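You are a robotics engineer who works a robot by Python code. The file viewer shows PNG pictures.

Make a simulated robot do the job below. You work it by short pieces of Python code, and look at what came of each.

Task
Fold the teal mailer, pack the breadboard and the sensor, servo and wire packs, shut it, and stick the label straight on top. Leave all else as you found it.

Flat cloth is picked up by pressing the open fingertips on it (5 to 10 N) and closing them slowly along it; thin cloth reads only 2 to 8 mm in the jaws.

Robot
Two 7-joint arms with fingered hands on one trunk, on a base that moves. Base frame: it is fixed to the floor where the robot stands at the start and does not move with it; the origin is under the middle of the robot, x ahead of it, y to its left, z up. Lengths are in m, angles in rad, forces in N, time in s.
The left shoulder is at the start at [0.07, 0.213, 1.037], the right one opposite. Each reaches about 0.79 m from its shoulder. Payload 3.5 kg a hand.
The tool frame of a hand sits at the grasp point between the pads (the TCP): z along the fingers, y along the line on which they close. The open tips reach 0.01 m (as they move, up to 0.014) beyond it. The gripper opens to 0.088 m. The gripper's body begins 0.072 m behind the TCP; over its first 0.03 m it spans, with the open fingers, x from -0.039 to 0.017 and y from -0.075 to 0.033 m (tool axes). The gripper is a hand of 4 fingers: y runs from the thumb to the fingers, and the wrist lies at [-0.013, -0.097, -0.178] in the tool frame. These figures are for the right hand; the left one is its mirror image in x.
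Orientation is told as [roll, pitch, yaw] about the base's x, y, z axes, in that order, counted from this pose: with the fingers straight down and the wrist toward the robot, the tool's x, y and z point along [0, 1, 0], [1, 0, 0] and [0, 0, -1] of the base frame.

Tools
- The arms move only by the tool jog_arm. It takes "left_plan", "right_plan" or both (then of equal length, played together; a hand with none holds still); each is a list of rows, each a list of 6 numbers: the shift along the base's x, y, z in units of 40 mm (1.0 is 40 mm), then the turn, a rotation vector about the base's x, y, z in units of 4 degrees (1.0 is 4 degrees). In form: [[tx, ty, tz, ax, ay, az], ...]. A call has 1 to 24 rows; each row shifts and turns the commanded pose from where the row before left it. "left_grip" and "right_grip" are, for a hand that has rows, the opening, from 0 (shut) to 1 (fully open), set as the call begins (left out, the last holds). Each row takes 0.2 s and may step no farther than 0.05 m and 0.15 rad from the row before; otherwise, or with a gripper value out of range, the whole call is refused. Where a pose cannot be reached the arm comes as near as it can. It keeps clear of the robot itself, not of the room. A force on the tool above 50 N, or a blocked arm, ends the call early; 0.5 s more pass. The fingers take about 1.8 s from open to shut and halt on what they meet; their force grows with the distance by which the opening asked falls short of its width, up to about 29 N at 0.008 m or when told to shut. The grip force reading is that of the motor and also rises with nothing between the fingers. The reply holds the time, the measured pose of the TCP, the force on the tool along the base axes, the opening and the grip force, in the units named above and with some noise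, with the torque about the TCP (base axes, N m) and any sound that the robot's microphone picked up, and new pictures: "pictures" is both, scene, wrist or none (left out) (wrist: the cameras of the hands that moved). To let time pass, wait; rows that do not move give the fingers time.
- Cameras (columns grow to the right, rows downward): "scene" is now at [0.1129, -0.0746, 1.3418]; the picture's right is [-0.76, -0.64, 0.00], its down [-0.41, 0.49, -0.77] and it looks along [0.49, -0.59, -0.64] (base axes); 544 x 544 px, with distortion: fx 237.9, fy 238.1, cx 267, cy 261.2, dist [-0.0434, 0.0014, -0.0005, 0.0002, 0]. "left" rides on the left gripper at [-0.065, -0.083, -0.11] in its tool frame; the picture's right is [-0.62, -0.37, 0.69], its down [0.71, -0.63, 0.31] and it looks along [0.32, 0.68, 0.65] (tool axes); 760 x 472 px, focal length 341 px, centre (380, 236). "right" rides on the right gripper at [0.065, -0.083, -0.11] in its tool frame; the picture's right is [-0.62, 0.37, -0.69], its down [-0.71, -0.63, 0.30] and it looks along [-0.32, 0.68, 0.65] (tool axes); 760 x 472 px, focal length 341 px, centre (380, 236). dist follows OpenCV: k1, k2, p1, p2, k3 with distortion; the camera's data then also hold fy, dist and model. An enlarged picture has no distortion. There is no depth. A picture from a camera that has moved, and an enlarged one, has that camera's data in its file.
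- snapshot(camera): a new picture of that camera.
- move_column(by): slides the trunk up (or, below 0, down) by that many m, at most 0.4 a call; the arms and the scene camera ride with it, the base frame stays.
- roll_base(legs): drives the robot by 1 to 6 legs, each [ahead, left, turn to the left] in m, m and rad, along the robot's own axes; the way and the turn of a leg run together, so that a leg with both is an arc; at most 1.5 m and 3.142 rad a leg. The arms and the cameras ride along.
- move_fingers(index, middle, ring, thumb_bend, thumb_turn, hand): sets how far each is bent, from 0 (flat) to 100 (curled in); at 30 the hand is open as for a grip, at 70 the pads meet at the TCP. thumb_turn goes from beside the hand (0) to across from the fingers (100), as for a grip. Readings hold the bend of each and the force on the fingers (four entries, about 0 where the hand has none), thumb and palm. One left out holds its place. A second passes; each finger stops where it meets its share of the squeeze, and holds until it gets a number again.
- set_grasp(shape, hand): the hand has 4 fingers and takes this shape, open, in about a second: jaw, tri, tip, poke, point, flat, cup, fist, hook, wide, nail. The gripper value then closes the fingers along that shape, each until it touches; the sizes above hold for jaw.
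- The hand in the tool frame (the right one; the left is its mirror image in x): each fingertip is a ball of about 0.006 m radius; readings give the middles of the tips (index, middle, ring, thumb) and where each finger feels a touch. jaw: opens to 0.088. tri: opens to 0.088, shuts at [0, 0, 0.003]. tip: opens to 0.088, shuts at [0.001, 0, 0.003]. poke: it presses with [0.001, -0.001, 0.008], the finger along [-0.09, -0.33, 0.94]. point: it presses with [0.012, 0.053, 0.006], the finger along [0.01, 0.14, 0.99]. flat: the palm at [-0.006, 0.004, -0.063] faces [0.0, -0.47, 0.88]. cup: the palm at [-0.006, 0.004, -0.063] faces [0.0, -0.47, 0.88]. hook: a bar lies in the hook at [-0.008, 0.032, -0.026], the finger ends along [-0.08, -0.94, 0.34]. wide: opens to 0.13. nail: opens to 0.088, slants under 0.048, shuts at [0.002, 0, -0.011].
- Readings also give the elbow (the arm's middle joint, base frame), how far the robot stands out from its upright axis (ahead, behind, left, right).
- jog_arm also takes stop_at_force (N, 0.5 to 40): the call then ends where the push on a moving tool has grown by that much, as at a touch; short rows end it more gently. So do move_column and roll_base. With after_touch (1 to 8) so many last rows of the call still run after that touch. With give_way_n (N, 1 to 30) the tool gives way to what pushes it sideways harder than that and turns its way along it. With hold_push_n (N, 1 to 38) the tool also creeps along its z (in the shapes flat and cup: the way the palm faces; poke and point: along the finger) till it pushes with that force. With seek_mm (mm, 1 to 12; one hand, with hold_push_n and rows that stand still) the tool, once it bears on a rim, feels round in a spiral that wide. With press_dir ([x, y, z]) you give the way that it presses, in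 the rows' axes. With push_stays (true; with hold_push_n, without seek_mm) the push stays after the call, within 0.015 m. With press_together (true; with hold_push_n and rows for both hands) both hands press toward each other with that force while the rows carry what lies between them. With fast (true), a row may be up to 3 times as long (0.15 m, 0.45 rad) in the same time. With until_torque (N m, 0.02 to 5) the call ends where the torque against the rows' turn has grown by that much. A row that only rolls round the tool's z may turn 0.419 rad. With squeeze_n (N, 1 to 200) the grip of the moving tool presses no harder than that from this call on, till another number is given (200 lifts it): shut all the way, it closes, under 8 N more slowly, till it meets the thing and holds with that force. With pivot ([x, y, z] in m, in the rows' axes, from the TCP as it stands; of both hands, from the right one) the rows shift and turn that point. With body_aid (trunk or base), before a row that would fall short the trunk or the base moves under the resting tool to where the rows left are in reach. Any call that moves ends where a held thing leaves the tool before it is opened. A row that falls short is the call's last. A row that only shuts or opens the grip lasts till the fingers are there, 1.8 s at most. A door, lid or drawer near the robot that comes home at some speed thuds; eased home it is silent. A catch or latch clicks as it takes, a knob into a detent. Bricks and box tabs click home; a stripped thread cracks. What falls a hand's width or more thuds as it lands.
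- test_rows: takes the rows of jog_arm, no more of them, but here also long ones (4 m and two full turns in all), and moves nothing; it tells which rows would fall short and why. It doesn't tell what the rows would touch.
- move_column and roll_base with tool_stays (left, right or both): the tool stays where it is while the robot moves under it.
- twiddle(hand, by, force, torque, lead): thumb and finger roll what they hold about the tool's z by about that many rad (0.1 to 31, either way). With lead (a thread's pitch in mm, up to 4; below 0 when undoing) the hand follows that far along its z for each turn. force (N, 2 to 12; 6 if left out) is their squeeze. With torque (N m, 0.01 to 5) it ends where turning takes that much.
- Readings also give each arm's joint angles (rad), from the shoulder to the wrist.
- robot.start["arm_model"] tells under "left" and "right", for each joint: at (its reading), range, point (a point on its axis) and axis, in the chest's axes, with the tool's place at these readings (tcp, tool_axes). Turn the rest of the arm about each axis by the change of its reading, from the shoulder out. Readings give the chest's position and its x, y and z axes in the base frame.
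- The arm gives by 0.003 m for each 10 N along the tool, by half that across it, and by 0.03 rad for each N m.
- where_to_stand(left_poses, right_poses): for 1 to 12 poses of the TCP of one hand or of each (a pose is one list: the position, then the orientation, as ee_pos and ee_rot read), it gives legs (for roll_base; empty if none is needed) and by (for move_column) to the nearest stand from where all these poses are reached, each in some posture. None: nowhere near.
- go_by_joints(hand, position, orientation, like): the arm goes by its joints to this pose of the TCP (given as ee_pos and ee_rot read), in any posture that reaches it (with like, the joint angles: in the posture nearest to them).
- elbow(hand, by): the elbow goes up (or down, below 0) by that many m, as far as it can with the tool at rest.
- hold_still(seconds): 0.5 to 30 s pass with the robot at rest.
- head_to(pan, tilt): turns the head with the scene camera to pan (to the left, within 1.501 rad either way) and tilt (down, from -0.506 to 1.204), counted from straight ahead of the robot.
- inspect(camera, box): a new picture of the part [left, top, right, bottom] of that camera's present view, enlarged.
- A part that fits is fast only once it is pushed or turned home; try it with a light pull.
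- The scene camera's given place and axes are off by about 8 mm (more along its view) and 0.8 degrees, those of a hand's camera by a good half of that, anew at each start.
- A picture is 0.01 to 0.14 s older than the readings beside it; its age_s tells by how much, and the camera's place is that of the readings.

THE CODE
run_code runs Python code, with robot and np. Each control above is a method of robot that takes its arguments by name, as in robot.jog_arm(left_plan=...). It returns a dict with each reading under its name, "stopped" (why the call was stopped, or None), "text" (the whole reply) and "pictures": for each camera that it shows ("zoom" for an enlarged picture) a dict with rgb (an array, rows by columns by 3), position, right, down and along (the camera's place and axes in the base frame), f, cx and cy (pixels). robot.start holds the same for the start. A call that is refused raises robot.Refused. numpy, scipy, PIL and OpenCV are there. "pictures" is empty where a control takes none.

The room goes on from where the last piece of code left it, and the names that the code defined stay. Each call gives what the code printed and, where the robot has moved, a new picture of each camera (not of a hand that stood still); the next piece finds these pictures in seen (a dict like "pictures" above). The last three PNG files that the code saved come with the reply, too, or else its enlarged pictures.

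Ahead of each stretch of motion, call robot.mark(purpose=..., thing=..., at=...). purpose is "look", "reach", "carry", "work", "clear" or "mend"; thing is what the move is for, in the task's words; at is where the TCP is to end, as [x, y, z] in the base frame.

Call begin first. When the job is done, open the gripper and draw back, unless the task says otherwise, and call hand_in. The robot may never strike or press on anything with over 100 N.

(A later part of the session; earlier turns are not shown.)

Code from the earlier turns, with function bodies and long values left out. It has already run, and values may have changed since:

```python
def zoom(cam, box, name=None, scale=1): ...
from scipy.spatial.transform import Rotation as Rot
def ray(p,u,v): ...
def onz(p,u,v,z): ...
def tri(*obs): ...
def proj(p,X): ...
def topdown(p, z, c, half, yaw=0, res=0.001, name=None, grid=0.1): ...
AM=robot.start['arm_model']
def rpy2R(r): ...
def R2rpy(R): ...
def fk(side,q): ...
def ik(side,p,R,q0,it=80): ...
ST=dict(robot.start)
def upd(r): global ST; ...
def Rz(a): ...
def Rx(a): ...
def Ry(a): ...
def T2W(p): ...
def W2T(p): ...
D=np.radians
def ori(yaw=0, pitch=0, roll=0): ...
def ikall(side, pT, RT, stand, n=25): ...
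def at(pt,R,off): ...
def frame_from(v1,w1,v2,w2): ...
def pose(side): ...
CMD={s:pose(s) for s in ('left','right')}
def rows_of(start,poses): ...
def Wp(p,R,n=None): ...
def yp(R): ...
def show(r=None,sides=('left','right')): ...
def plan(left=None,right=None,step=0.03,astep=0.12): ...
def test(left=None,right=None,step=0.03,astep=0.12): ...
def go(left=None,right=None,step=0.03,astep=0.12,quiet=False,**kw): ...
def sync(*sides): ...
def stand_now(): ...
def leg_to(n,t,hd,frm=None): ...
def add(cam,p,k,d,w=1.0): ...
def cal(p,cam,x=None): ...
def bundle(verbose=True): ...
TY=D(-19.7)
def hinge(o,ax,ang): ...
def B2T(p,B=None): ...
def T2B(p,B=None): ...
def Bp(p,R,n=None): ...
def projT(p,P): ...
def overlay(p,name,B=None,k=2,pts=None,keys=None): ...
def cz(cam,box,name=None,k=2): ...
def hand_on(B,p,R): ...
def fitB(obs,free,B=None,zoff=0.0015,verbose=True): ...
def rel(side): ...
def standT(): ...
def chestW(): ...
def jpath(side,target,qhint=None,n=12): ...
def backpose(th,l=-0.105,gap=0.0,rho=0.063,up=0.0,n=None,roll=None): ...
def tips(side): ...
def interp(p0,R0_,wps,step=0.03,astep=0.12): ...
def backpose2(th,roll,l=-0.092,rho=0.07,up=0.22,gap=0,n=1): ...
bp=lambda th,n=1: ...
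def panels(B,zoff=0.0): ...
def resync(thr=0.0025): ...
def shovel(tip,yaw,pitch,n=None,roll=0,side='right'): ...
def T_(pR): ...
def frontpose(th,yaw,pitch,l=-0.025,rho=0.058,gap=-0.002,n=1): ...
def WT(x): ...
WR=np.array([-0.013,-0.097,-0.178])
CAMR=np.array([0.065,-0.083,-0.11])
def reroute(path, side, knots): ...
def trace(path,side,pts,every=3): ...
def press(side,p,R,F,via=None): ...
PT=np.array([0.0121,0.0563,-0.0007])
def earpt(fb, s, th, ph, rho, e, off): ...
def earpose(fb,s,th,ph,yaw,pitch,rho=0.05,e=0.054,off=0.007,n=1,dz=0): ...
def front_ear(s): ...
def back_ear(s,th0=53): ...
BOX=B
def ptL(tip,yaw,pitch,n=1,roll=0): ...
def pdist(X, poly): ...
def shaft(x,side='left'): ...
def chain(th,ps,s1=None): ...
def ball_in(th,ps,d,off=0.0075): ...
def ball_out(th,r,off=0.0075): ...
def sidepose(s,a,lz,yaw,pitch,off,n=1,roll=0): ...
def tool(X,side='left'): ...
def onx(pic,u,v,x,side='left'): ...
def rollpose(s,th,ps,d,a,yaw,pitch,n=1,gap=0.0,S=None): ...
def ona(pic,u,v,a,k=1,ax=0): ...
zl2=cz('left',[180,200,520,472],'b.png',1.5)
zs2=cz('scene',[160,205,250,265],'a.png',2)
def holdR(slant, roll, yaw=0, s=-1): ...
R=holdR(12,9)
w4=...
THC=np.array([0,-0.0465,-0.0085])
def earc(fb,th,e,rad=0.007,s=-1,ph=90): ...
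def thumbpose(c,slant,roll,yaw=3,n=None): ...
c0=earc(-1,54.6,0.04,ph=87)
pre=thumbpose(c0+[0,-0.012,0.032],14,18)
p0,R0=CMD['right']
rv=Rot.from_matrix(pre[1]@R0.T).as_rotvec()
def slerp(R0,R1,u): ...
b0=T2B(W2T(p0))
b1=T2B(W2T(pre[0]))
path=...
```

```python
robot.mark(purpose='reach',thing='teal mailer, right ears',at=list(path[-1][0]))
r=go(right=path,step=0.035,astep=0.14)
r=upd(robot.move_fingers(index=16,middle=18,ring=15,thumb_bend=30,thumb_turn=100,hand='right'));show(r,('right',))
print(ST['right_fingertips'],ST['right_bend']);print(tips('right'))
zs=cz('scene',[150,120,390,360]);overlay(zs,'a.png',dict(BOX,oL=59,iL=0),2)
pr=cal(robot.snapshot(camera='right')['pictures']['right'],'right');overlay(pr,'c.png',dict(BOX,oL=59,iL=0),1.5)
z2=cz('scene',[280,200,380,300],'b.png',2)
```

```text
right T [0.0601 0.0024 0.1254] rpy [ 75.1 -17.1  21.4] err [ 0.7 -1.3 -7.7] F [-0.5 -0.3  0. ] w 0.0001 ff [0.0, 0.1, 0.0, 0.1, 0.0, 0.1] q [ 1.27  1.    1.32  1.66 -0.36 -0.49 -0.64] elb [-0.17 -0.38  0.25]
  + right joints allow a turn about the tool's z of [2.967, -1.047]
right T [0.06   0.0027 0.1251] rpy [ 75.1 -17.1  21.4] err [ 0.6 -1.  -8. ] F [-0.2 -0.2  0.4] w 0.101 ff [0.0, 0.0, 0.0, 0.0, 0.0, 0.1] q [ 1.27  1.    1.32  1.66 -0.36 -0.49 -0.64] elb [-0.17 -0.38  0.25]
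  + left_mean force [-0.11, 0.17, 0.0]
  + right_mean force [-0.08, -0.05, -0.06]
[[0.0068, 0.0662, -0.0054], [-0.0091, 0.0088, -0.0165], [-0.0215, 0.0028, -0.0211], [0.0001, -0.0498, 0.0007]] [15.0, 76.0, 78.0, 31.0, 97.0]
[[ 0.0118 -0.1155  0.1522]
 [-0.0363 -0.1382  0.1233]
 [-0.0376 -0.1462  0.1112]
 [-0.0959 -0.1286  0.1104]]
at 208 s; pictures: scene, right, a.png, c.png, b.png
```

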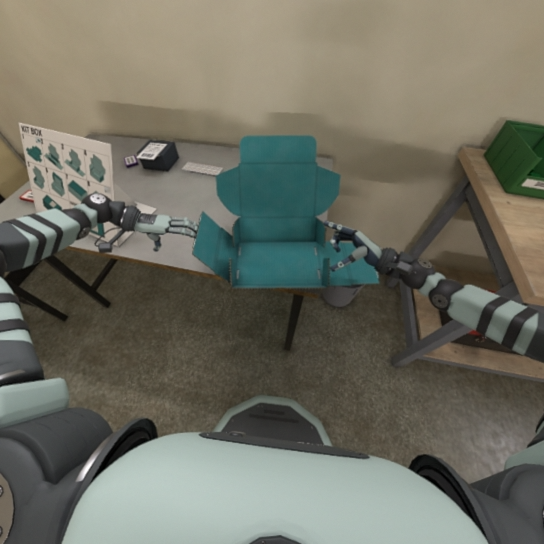

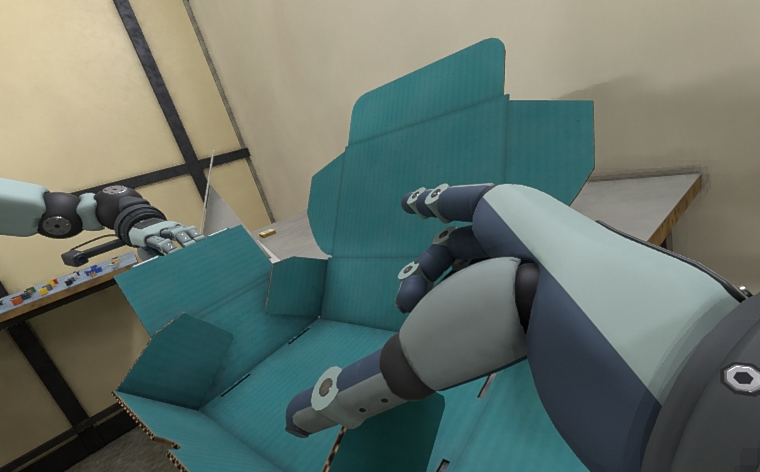

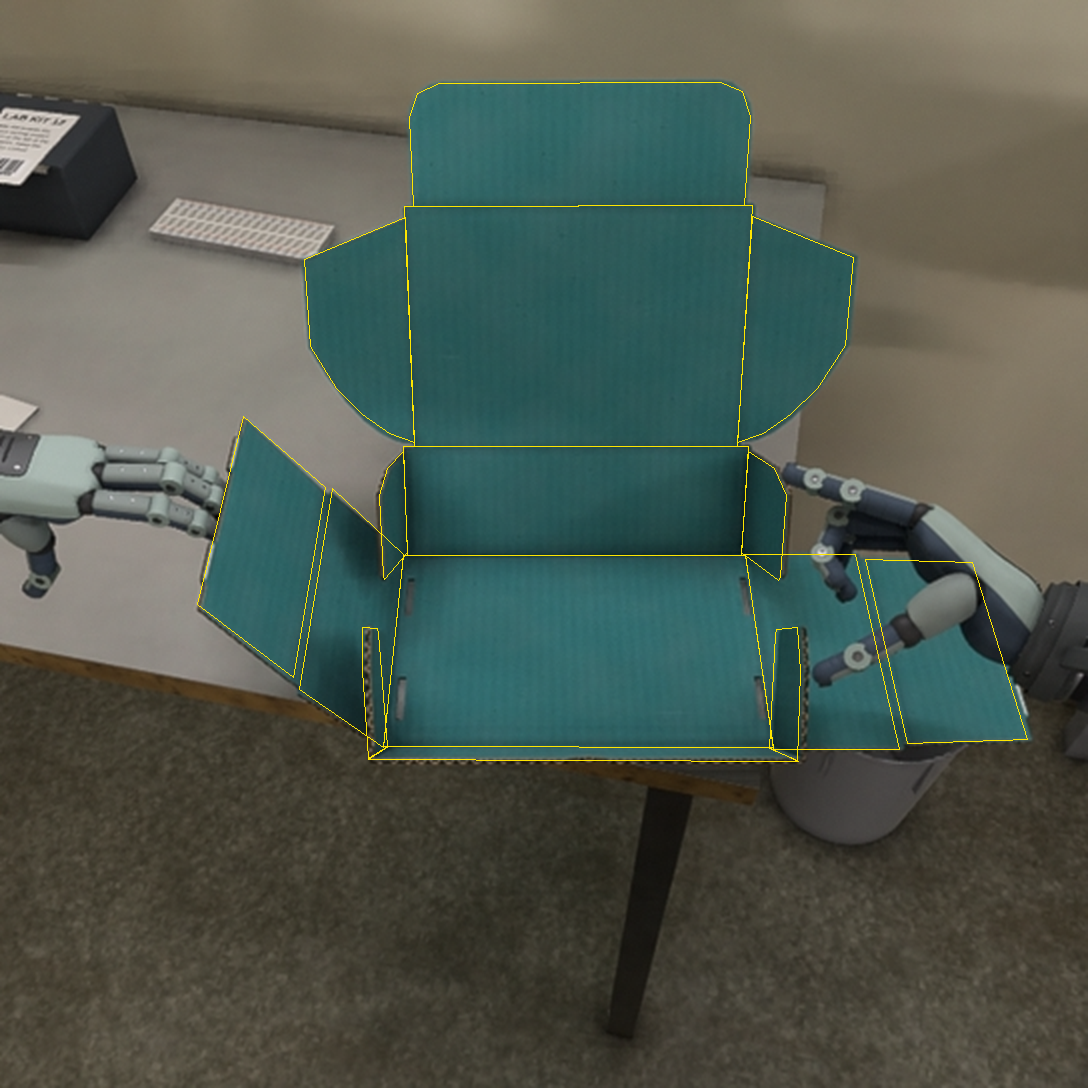

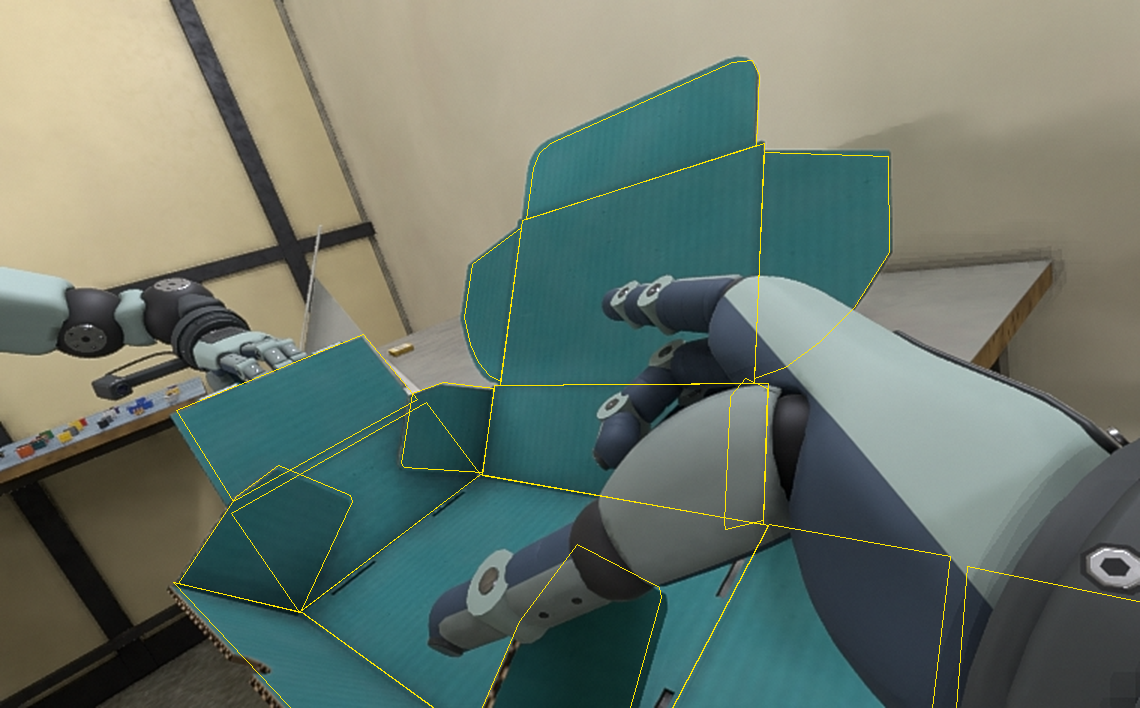

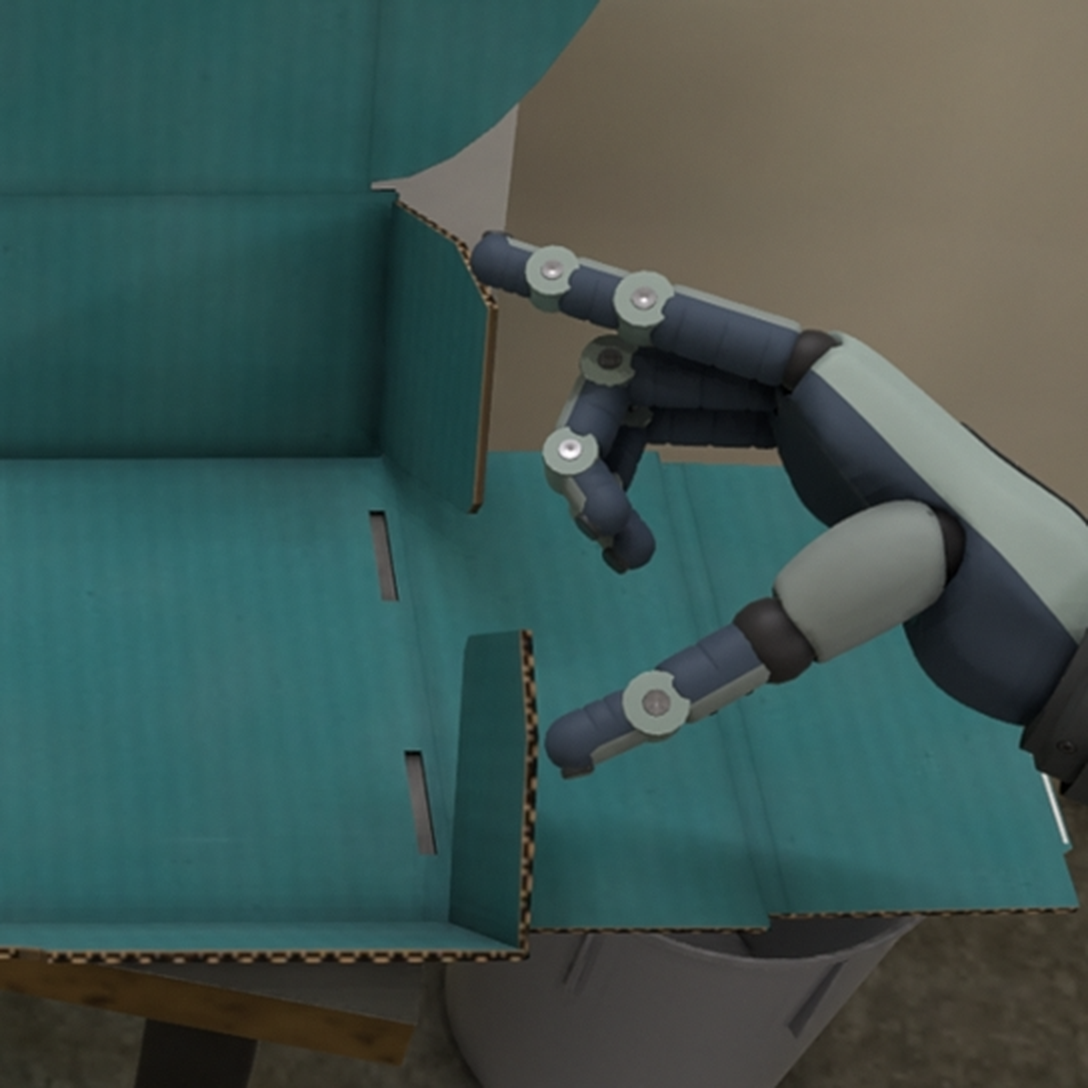

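```python
resync()
c0=earc(-1,54.6,0.041,ph=87)+[0,-0.001,0]
w=[thumbpose(c0+[0,0,0.011],13,20,n=3)]
robot.mark(purpose='reach',thing='teal mailer, front-right ear',at=list(thumbpose(c0,13,20)[0]))
r=go(right=w,quiet=True)
r=go(right=[thumbpose(c0+[0,0,-0.004],13,20,n=6)],stop_at_force=2.0)
print(ST['right_fingertips'],ST['right_bend'],ST.get('right_touch'));print(tips('right'))
p_,R_=pose('right');print('contact',T2B(W2T(p_+R_@THC)),c0)
z2=cz('scene',[280,200,380,300],'b.png',2)
```

```text
STOPPED: stopped in row 6 (right hand): the force on the tool changed by as much as was asked; the commanded pose now lies on the row's line, as far along as the tool got
right T [0.0566 0.015  0.0997] rpy [ 75.8 -19.3  19.8] err [-0.7  0.4  0.4] F [ 0.1 -0.6  2. ] w 0.0997 ff [0.0, 0.0, 0.0, 0.1, 1.0, 0.0] q [ 1.19  0.94  1.31  1.62 -0.45 -0.47 -0.69] elb [-0.17 -0.36  0.23]
  + right_touch [None, None, None, [-0.0043, -0.0456, -0.0068]]
  + right joints allow a turn about the tool's z of [3.142, -0.873]
  + stopped in row 6 (right hand) the force on the tool changed by as much as was asked; the commanded pose now lies on the row's line, as far along as the tool got
[[0.0068, 0.0662, -0.0054], [-0.0088, 0.0663, -0.0006], [-0.024, 0.0677, -0.0084], [0.0019, -0.0483, 0.0012]] [15.0, 18.0, 14.0, 33.0, 100.0] [None, None, None, [-0.0043, -0.0456, -0.0068]]
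[[ 0.0103 -0.1046  0.129 ]
 [ 0.0156 -0.1031  0.1136]
 [ 0.0226 -0.1135  0.102 ]
 [-0.0955 -0.1135  0.0852]]
contact [-0.0926 -0.1231  0.0863] [-0.092  -0.1236  0.0897]
at 212 s; pictures: scene, right, b.png
```

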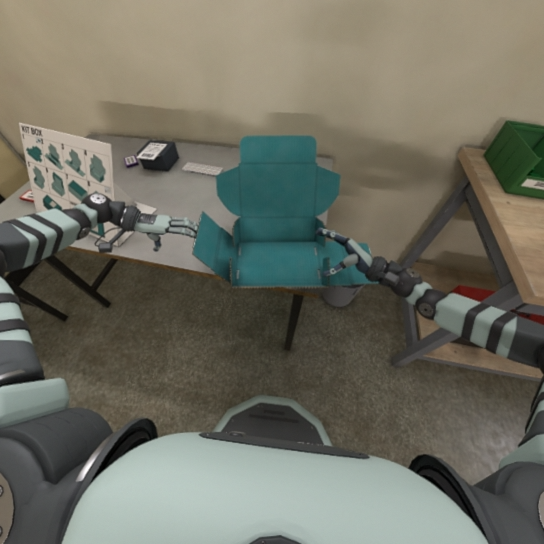

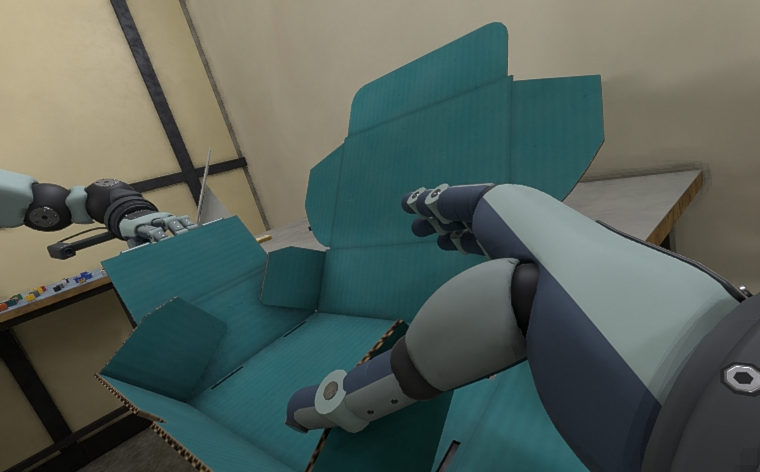

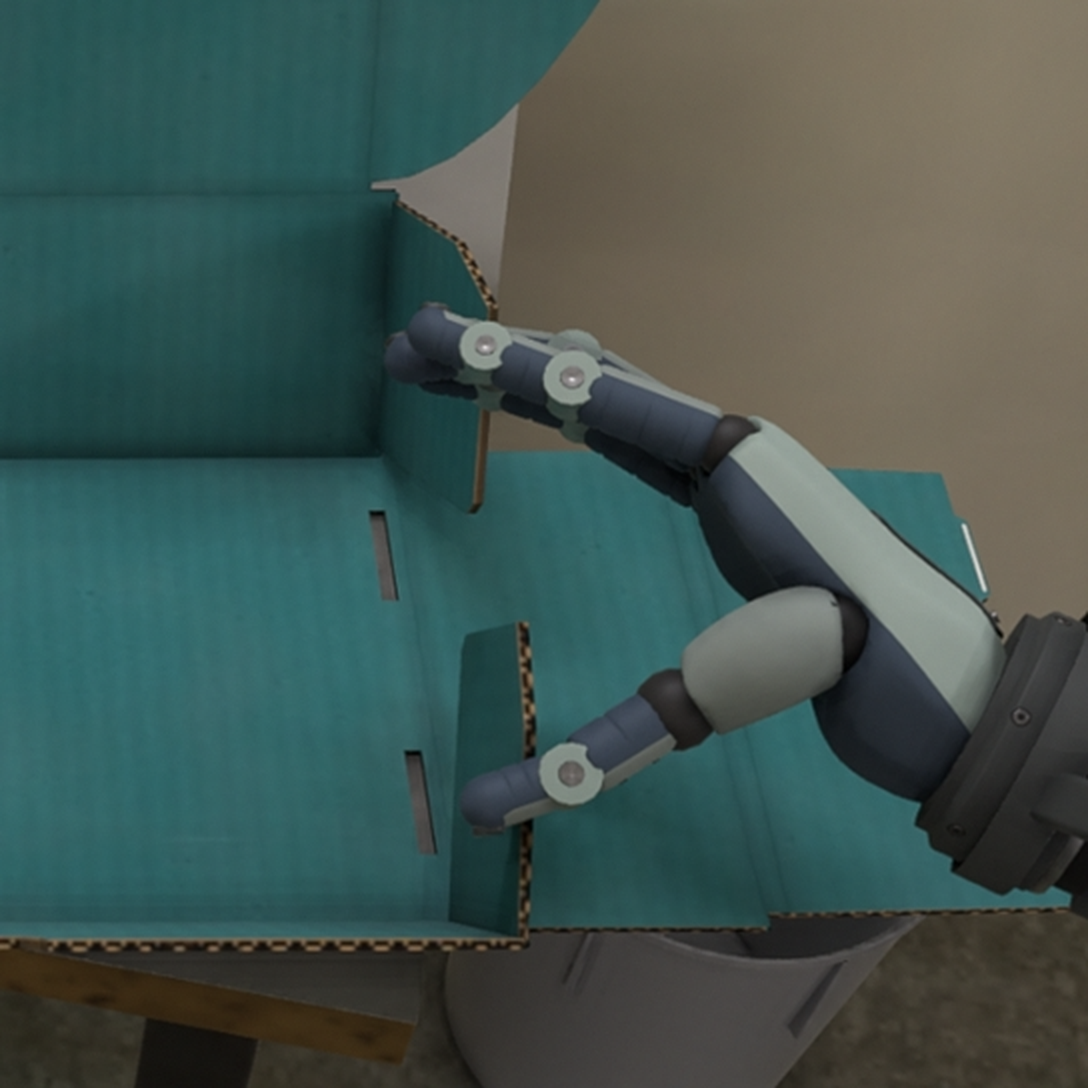

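```python
def thp(th,e,dz,roll,yaw=3,n=1,sl=13,da=0): return thumbpose(earc(-1,th,e,ph=87)+[da,-0.001,dz],sl,roll,yaw,n)
w=[thp(58,0.041,-0.005,21),thp(63,0.042,-0.0055,22),thp(68,0.043,-0.006,22.5),thp(73,0.044,-0.006,23),thp(78,0.045,-0.006,23),thp(83,0.046,-0.006,23),thp(87,0.047,-0.006,22.5)]
RING=np.array([-0.024,0.062,-0.02])
trace(w,'right',[THC,RING,WR],1)
robot.mark(purpose='work',thing='teal mailer, front wall',at=list(w[-1][0]))
r=go(right=w)
print(ST['right_fingertips'],ST['right_bend'],ST.get('right_touch'));print(tips('right'))
zs=cz('scene',[150,120,390,360]);overlay(zs,'a.png',dict(BOX,oL=59,iL=0,f=86),2)
z2=cz('scene',[280,200,380,300],'b.png',2)
```

```text
[-0.087 -0.124  0.085] [ 0.023 -0.125  0.104] [-0.12  -0.298  0.094]
[-0.078 -0.124  0.085] [ 0.032 -0.125  0.106] [-0.111 -0.298  0.093]
[-0.069 -0.124  0.085] [ 0.04  -0.125  0.106] [-0.102 -0.298  0.092]
[-0.061 -0.124  0.084] [ 0.049 -0.125  0.106] [-0.093 -0.298  0.091]
[-0.052 -0.124  0.082] [ 0.058 -0.125  0.104] [-0.084 -0.298  0.089]
[-0.044 -0.124  0.079] [ 0.066 -0.125  0.102] [-0.076 -0.298  0.087]
[-0.037 -0.124  0.077] [ 0.073 -0.125  0.098] [-0.069 -0.298  0.084]
[-0.037 -0.124  0.077] [ 0.073 -0.125  0.098] [-0.069 -0.298  0.084]
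right T [0.1097 0.0263 0.0924] rpy [ 76.1 -22.2  20.4] err [-0.8  0.2  0.4] F [-0.2 -0.2  1.5] w 0.1024 ff [0.0, 0.0, 0.0, 0.0, 0.9, 0.1] q [ 1.15  0.75  1.37  1.29 -0.51 -0.62 -0.61] elb [-0.14 -0.32  0.21]
  + right_touch [None, None, None, [0.0036, -0.0485, -0.0147]]
  + right joints allow a turn about the tool's z of [2.618, -0.698]
[[0.0068, 0.0662, -0.0054], [-0.0082, 0.0675, -0.0005], [-0.024, 0.0677, -0.0084], [0.0133, -0.0514, 0.0008]] [15.0, 18.0, 14.0, 33.0, 91.0] [None, None, None, [0.0036, -0.0485, -0.0147]]
[[ 0.063  -0.1044  0.1248]
 [ 0.0699 -0.1022  0.1107]
 [ 0.0767 -0.1128  0.0983]
 [-0.0477 -0.1127  0.0847]]
at 214 s; pictures: scene, right, a.png, b.png
```

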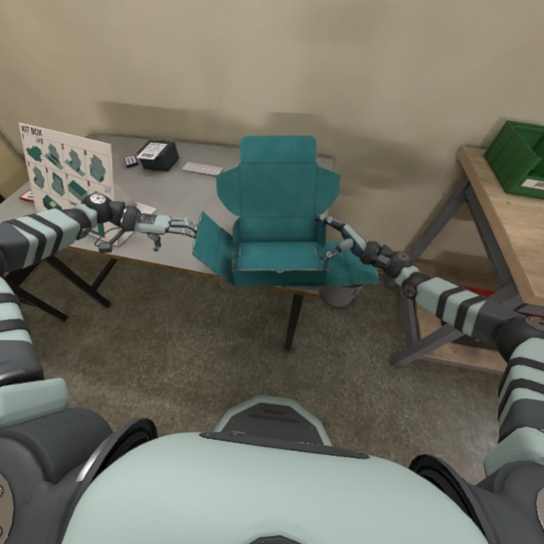

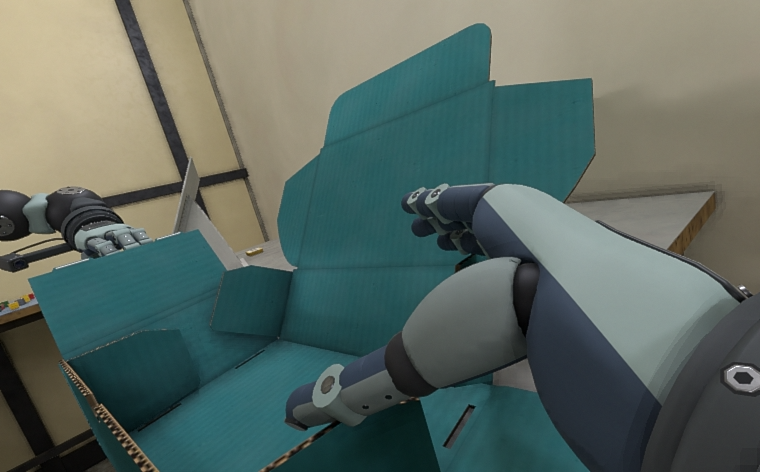

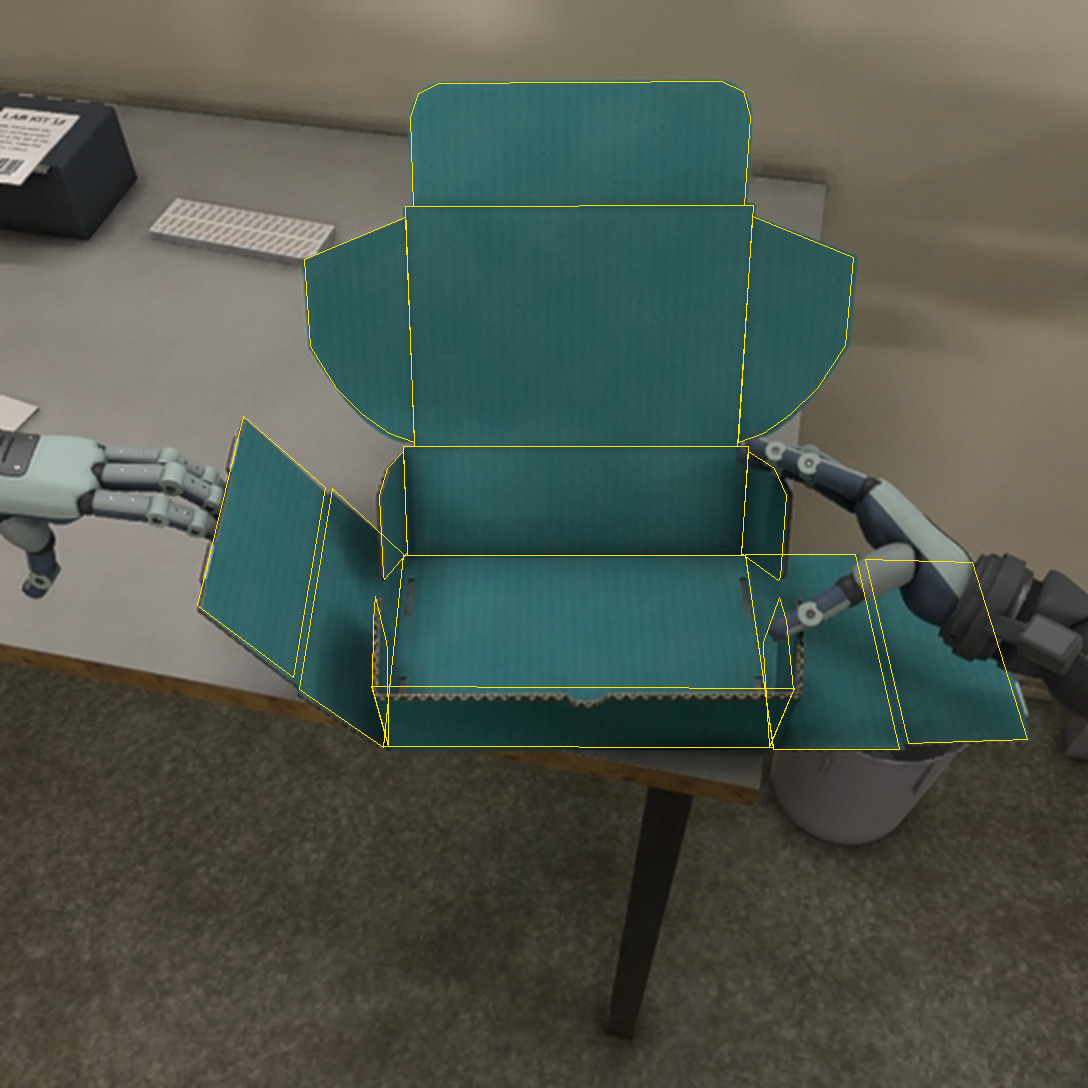

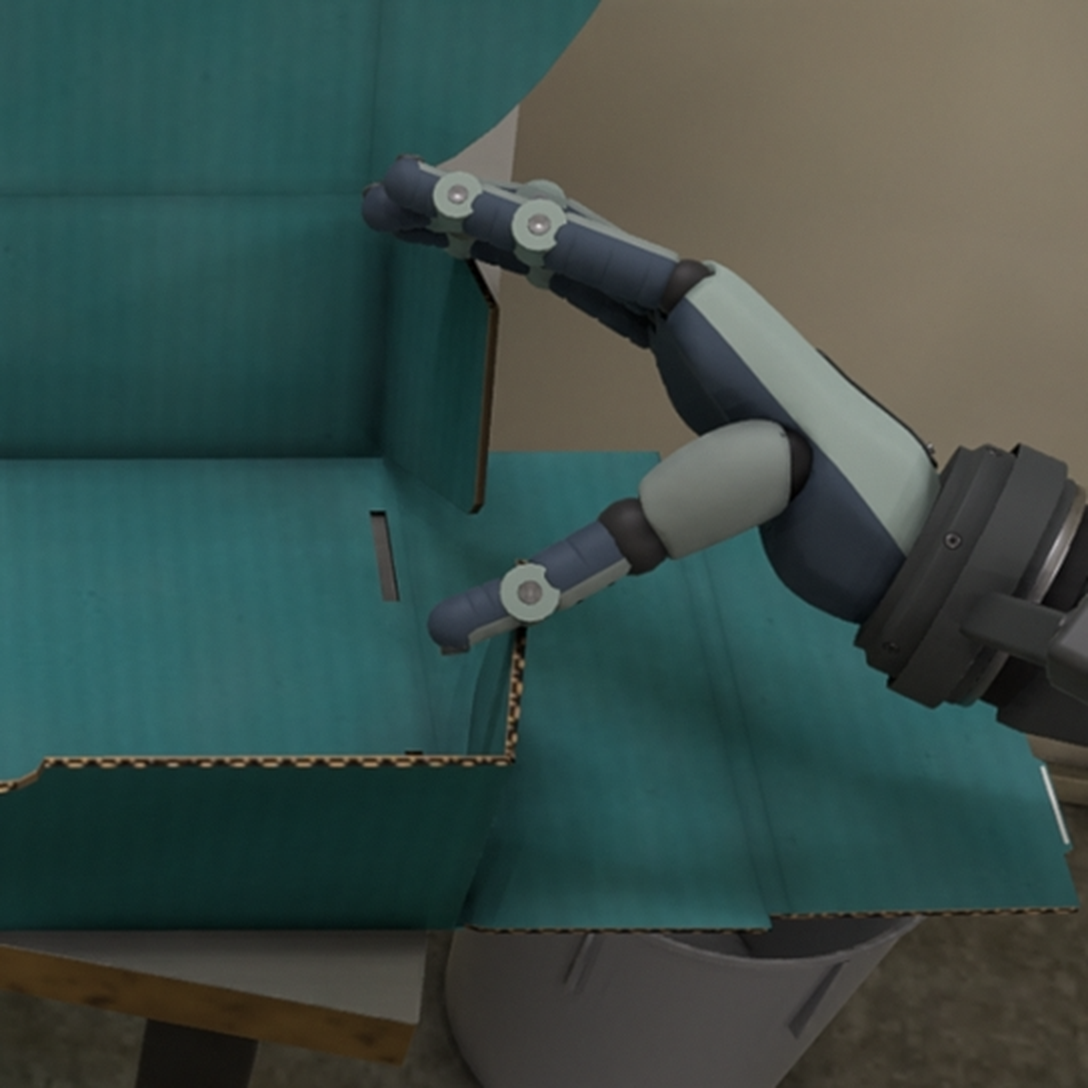

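```python
def rot_about(side,pB,axB,ang,shift=(0,0,0),n=None,base=None):
    p_,R_=base or CMD[side];c=T2W(B2T(pB));Rb=Rz(TY+D(BOX['yaw']));Q=Rot.from_rotvec(Rb@np.array(axB,float)*D(ang)).as_matrix()
    out=(c+Q@(p_-c)+Rb@np.array(shift,float),Q@R_)
    return out if n is None else out+(n,)
x=rot_about('right',[-0.042,-0.126,0.085],[0,1,0],4.5,(0.003,0,0),n=5)
trace([x],'right',[THC,RING,WR],1)
robot.mark(purpose='reach',thing='teal mailer, back-right ear',at=list(x[0]))
r=go(right=[x],stop_at_force=2.5)
print(ST['right_fingertips'],ST['right_bend'],ST.get('right_touch'));print(tips('right'))
z2=cz('scene',[280,200,380,300],'b.png',2)
```

```text
[-0.034 -0.124  0.076] [ 0.077 -0.125  0.089] [-0.066 -0.298  0.086]
[-0.034 -0.124  0.076] [ 0.077 -0.125  0.089] [-0.066 -0.298  0.086]
STOPPED: stopped in row 5 (right hand): the force on the tool changed by as much as was asked; the commanded pose now lies on the row's line, as far along as the tool got
right T [0.1136 0.0276 0.0928] rpy [ 76.  -19.2  20.4] err [-0.2  0.7  4.6] F [1.3 0.2 4. ] w 0.1005 ff [0.0, 0.0, 1.4, 0.0, 2.8, 0.0] q [ 1.18  0.76  1.36  1.3  -0.46 -0.6  -0.57] elb [-0.14 -0.32  0.21]
  + right_touch [None, None, [-0.0312, 0.0596, -0.0228], [-0.0057, -0.0495, -0.0142]]
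  + right joints allow a turn about the tool's z of [2.443, -0.698]
  + stopped in row 5 (right hand) the force on the tool changed by as much as was asked; the commanded pose now lies on the row's line, as far along as the tool got
[[0.0068, 0.0662, -0.0054], [-0.0082, 0.0675, -0.0005], [-0.024, 0.0677, -0.0084], [-0.001, -0.0488, 0.0007]] [15.0, 18.0, 14.0, 33.0, 100.0] [None, None, [-0.0312, 0.0596, -0.0228], [-0.0057, -0.0495, -0.0142]]
[[ 0.0686 -0.1037  0.122 ]
 [ 0.0748 -0.1016  0.1076]
 [ 0.081  -0.1123  0.095 ]
 [-0.0365 -0.1148  0.0757]]
at 216 s; pictures: scene, right, b.png
```

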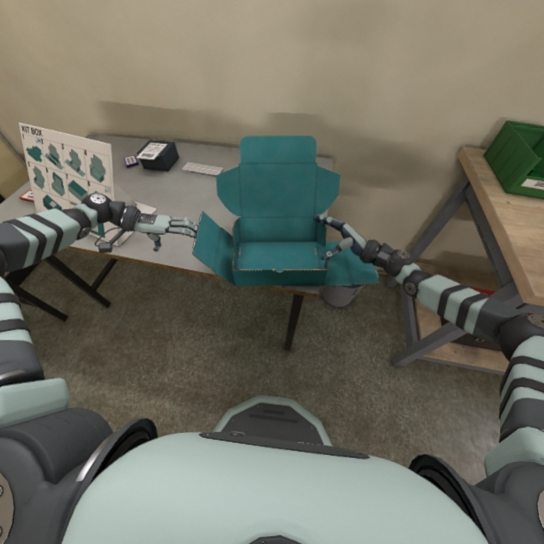

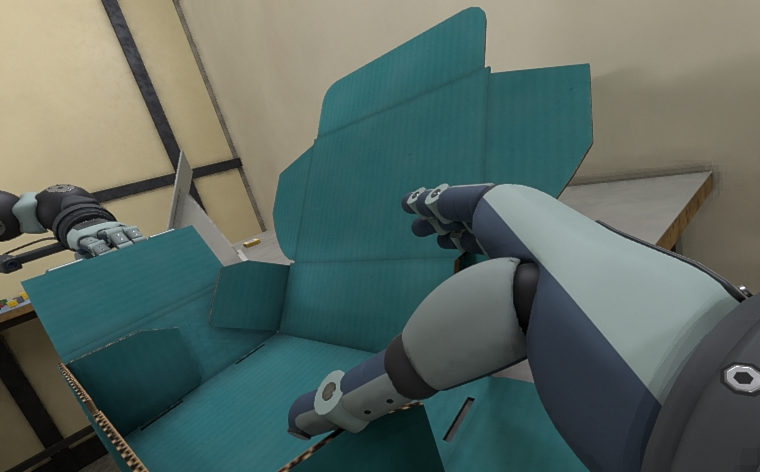

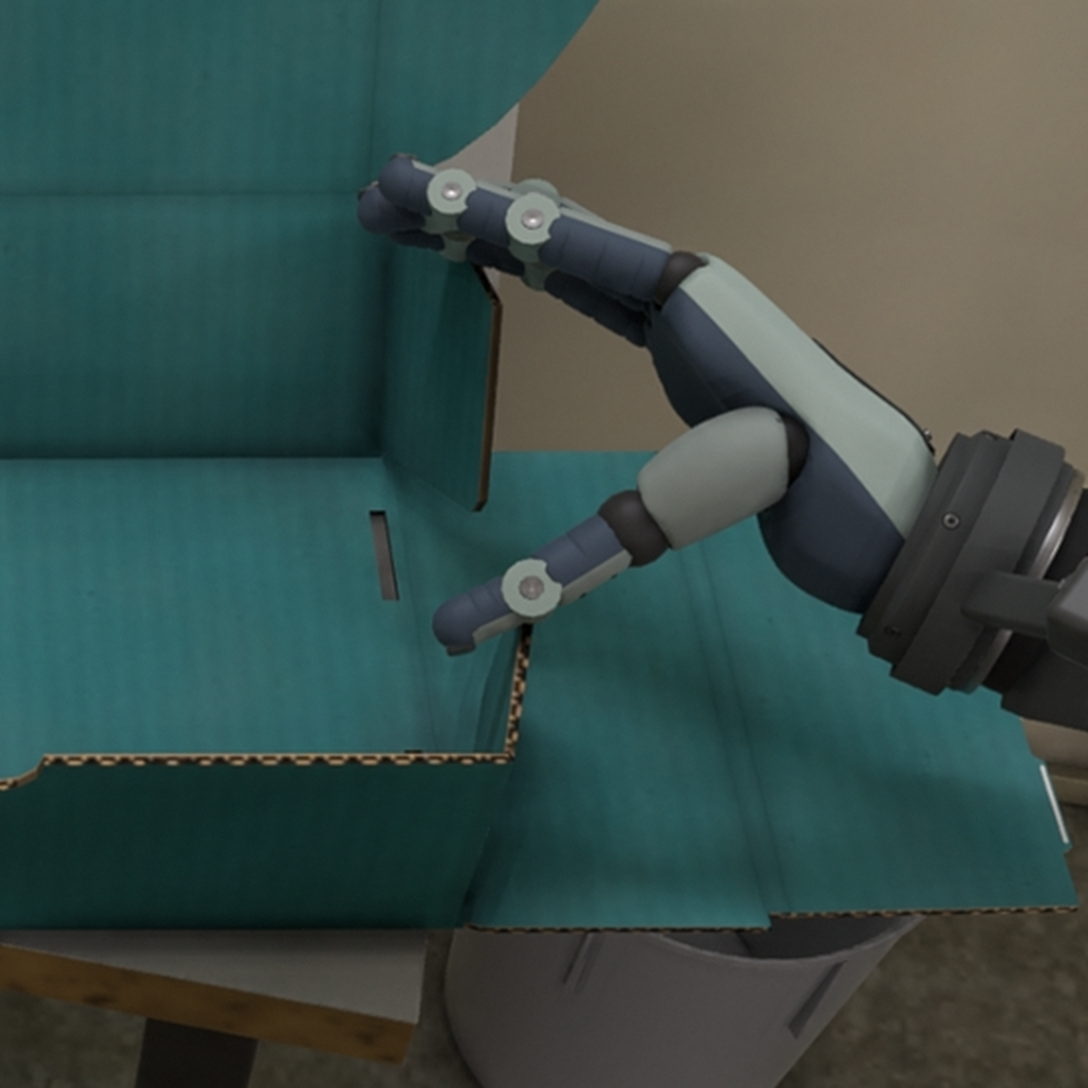

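```python
robot.mark(purpose='work',thing='teal mailer, back wall',at=list(pose('right')[0]))
r=upd(robot.move_fingers(index=48,middle=50,ring=52,hand='right'));show(r,('right',))
print(ST['right_fingertips'],ST['right_bend'],ST.get('right_touch'));print(tips('right'))
zs=cz('scene',[150,120,390,360]);overlay(zs,'a.png',dict(BOX,oL=59,iL=0,f=84,b=72),2)
z2=cz('scene',[280,200,380,300],'b.png',2)
```

```text
right T [0.1117 0.0258 0.0976] rpy [ 76.5 -19.7  20.3] err [-1.9 -1.8  4.8] F [-2.6 -0.4 12.2] w 0.0796 ff [0.0, 0.0, 11.4, 0.0, 0.8, 0.1] q [ 1.18  0.76  1.36  1.3  -0.47 -0.61 -0.57] elb [-0.14 -0.32  0.21]
  + left_mean force [0.06, -0.03, -0.16]
  + right_mean force [-0.72, -0.33, 7.33]
  + right_touch [None, None, [-0.0284, 0.0353, -0.0138], [-0.006, -0.0498, -0.015]]
[[0.0051, 0.0436, 0.0037], [-0.0091, 0.0289, 0.004], [-0.0235, 0.0296, 0.0016], [-0.0029, -0.0502, 0.0014]] [34.0, 49.0, 48.0, 33.0, 99.0] [None, None, [-0.0284, 0.0353, -0.0138], [-0.006, -0.0498, -0.015]]
[[ 0.0452 -0.0998  0.1162]
 [ 0.0365 -0.1041  0.0981]
 [ 0.0425 -0.109   0.0857]
 [-0.0392 -0.1159  0.0777]]
at 217 s; pictures: scene, right, a.png, b.png
```

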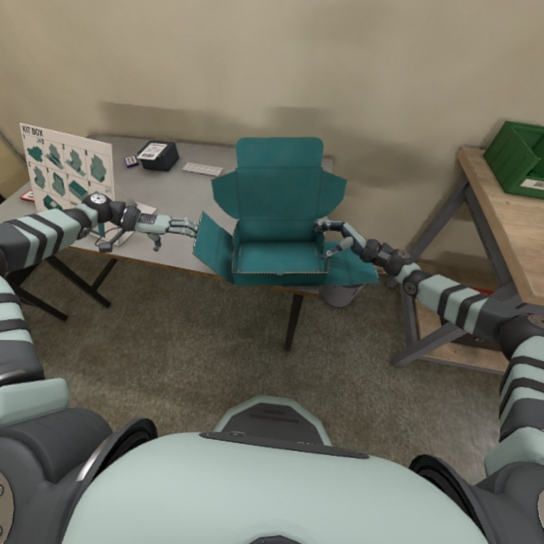

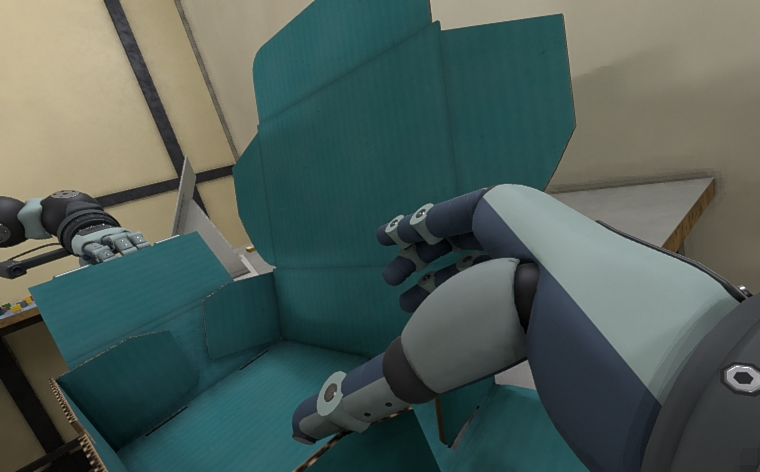

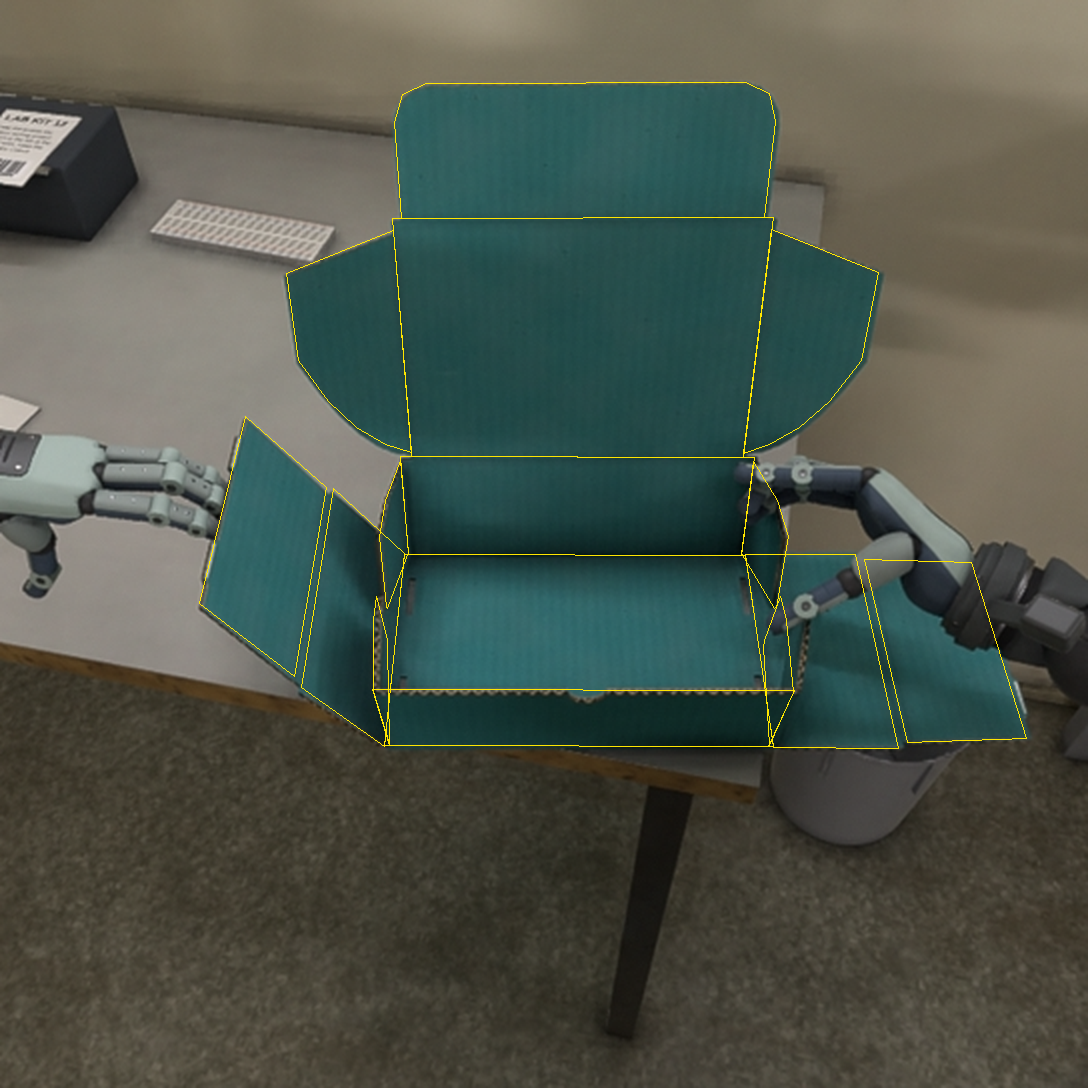

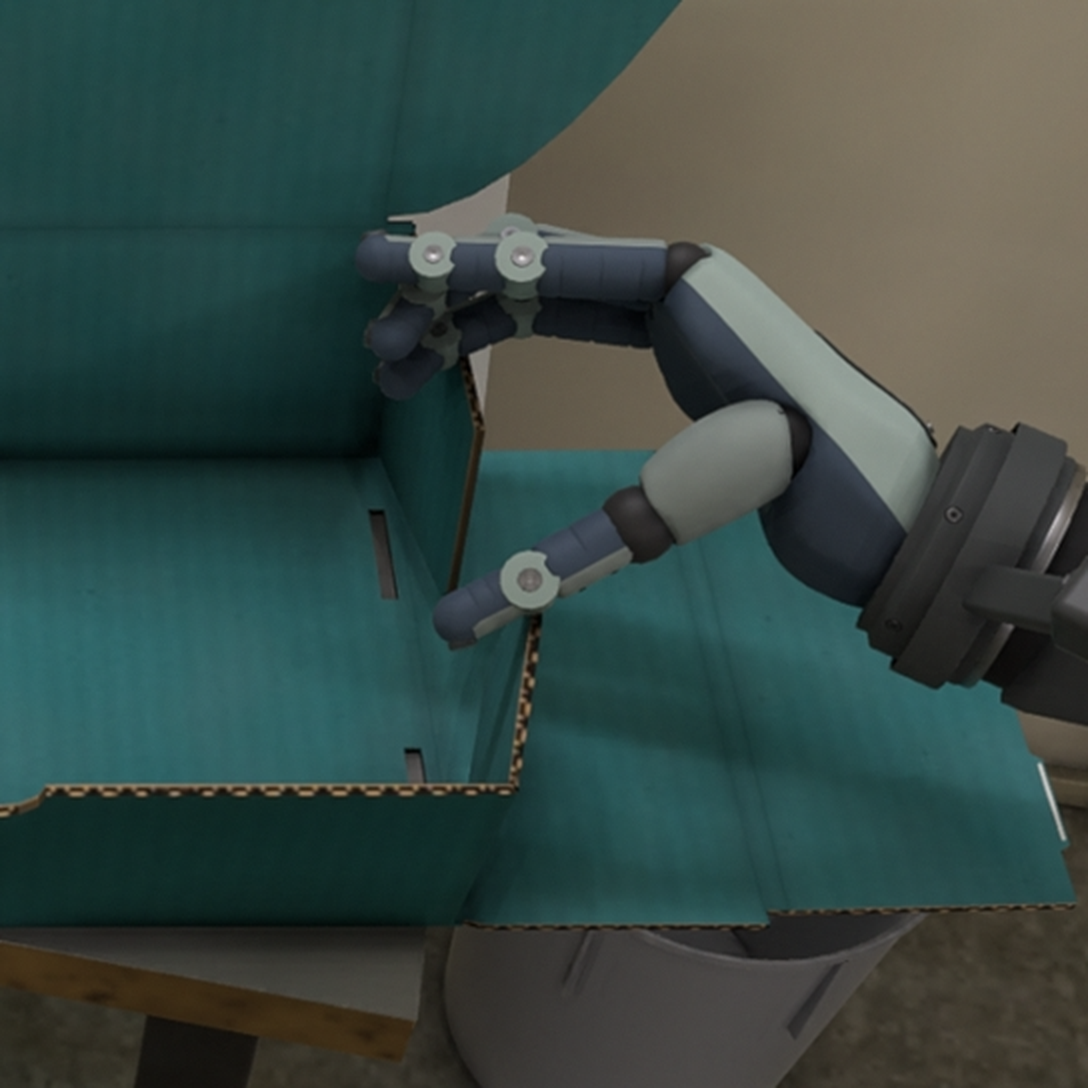

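```python
x=rot_about('right',[-0.040,-0.126,0.080],[0,1,0],-5.5,(0.003,0,-0.001),n=3)
trace([x],'right',[THC,[-0.022,0.0353,-0.0138],RING,WR],1)
robot.mark(purpose='reach',thing='teal mailer, back-right ear',at=list(x[0]))
r=go(right=[x])
r=upd(robot.move_fingers(index=16,middle=17,ring=13,hand='right'));show(r,('right',))
print(ST['right_fingertips'],ST['right_bend'],ST.get('right_touch'));print(tips('right'))
zs=cz('scene',[150,120,390,360]);overlay(zs,'a.png',dict(BOX,oL=59,iL=0,f=84,b=68),2)
z2=cz('scene',[280,200,380,300],'b.png',2)
```

```text
[-0.031 -0.123  0.079] [ 0.052 -0.122  0.095] [ 0.077 -0.124  0.106] [-0.064 -0.297  0.086]
[-0.031 -0.123  0.079] [ 0.052 -0.122  0.095] [ 0.077 -0.124  0.106] [-0.064 -0.297  0.086]
STOPPED: stopped in row 3 (right hand): the held thing left the tool; the commanded pose is now the measured one
right T [0.1157 0.028  0.0939] rpy [ 75.5 -23.3  20.6] err [ 0.6  0.  -2.5] F [0.  1.1 0.1] w 0.0795 ff [0.1, 0.0, 0.3, 0.1, 0.0, 0.0] q [ 1.17  0.74  1.36  1.27 -0.52 -0.62 -0.61] elb [-0.14 -0.32  0.21]
  + right joints allow a turn about the tool's z of [2.618, -0.698]
  + stopped in row 3 (right hand) the held thing left the tool; the commanded pose is now the measured one
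right T [0.115  0.0267 0.0953] rpy [ 75.5 -23.4  20.6] err [-0.7 -1.3  1.4] F [ 0.5  0.4 -0.5] w 0.0982 ff [0.0, 0.0, 0.0, 0.0, 0.0, 0.0] q [ 1.17  0.74  1.36  1.27 -0.52 -0.62 -0.61] elb [-0.14 -0.32  0.21]
  + left_mean force [-0.02, -0.17, 0.04]
  + right_mean force [0.07, 0.02, 0.16]
[[0.0067, 0.0623, -0.0046], [-0.0087, 0.0661, -0.0014], [-0.0252, 0.0653, -0.0073], [-0.0043, -0.0496, 0.001]] [17.0, 19.0, 18.0, 34.0, 100.0] [None, None, [-0.0284, 0.0353, -0.0138], [-0.006, -0.0498, -0.015]]
[[ 0.064  -0.1048  0.1271]
 [ 0.0737 -0.1042  0.1142]
 [ 0.0801 -0.1132  0.1006]
 [-0.0333 -0.1164  0.0715]]
at 220 s; pictures: scene, right, a.png, b.png
```

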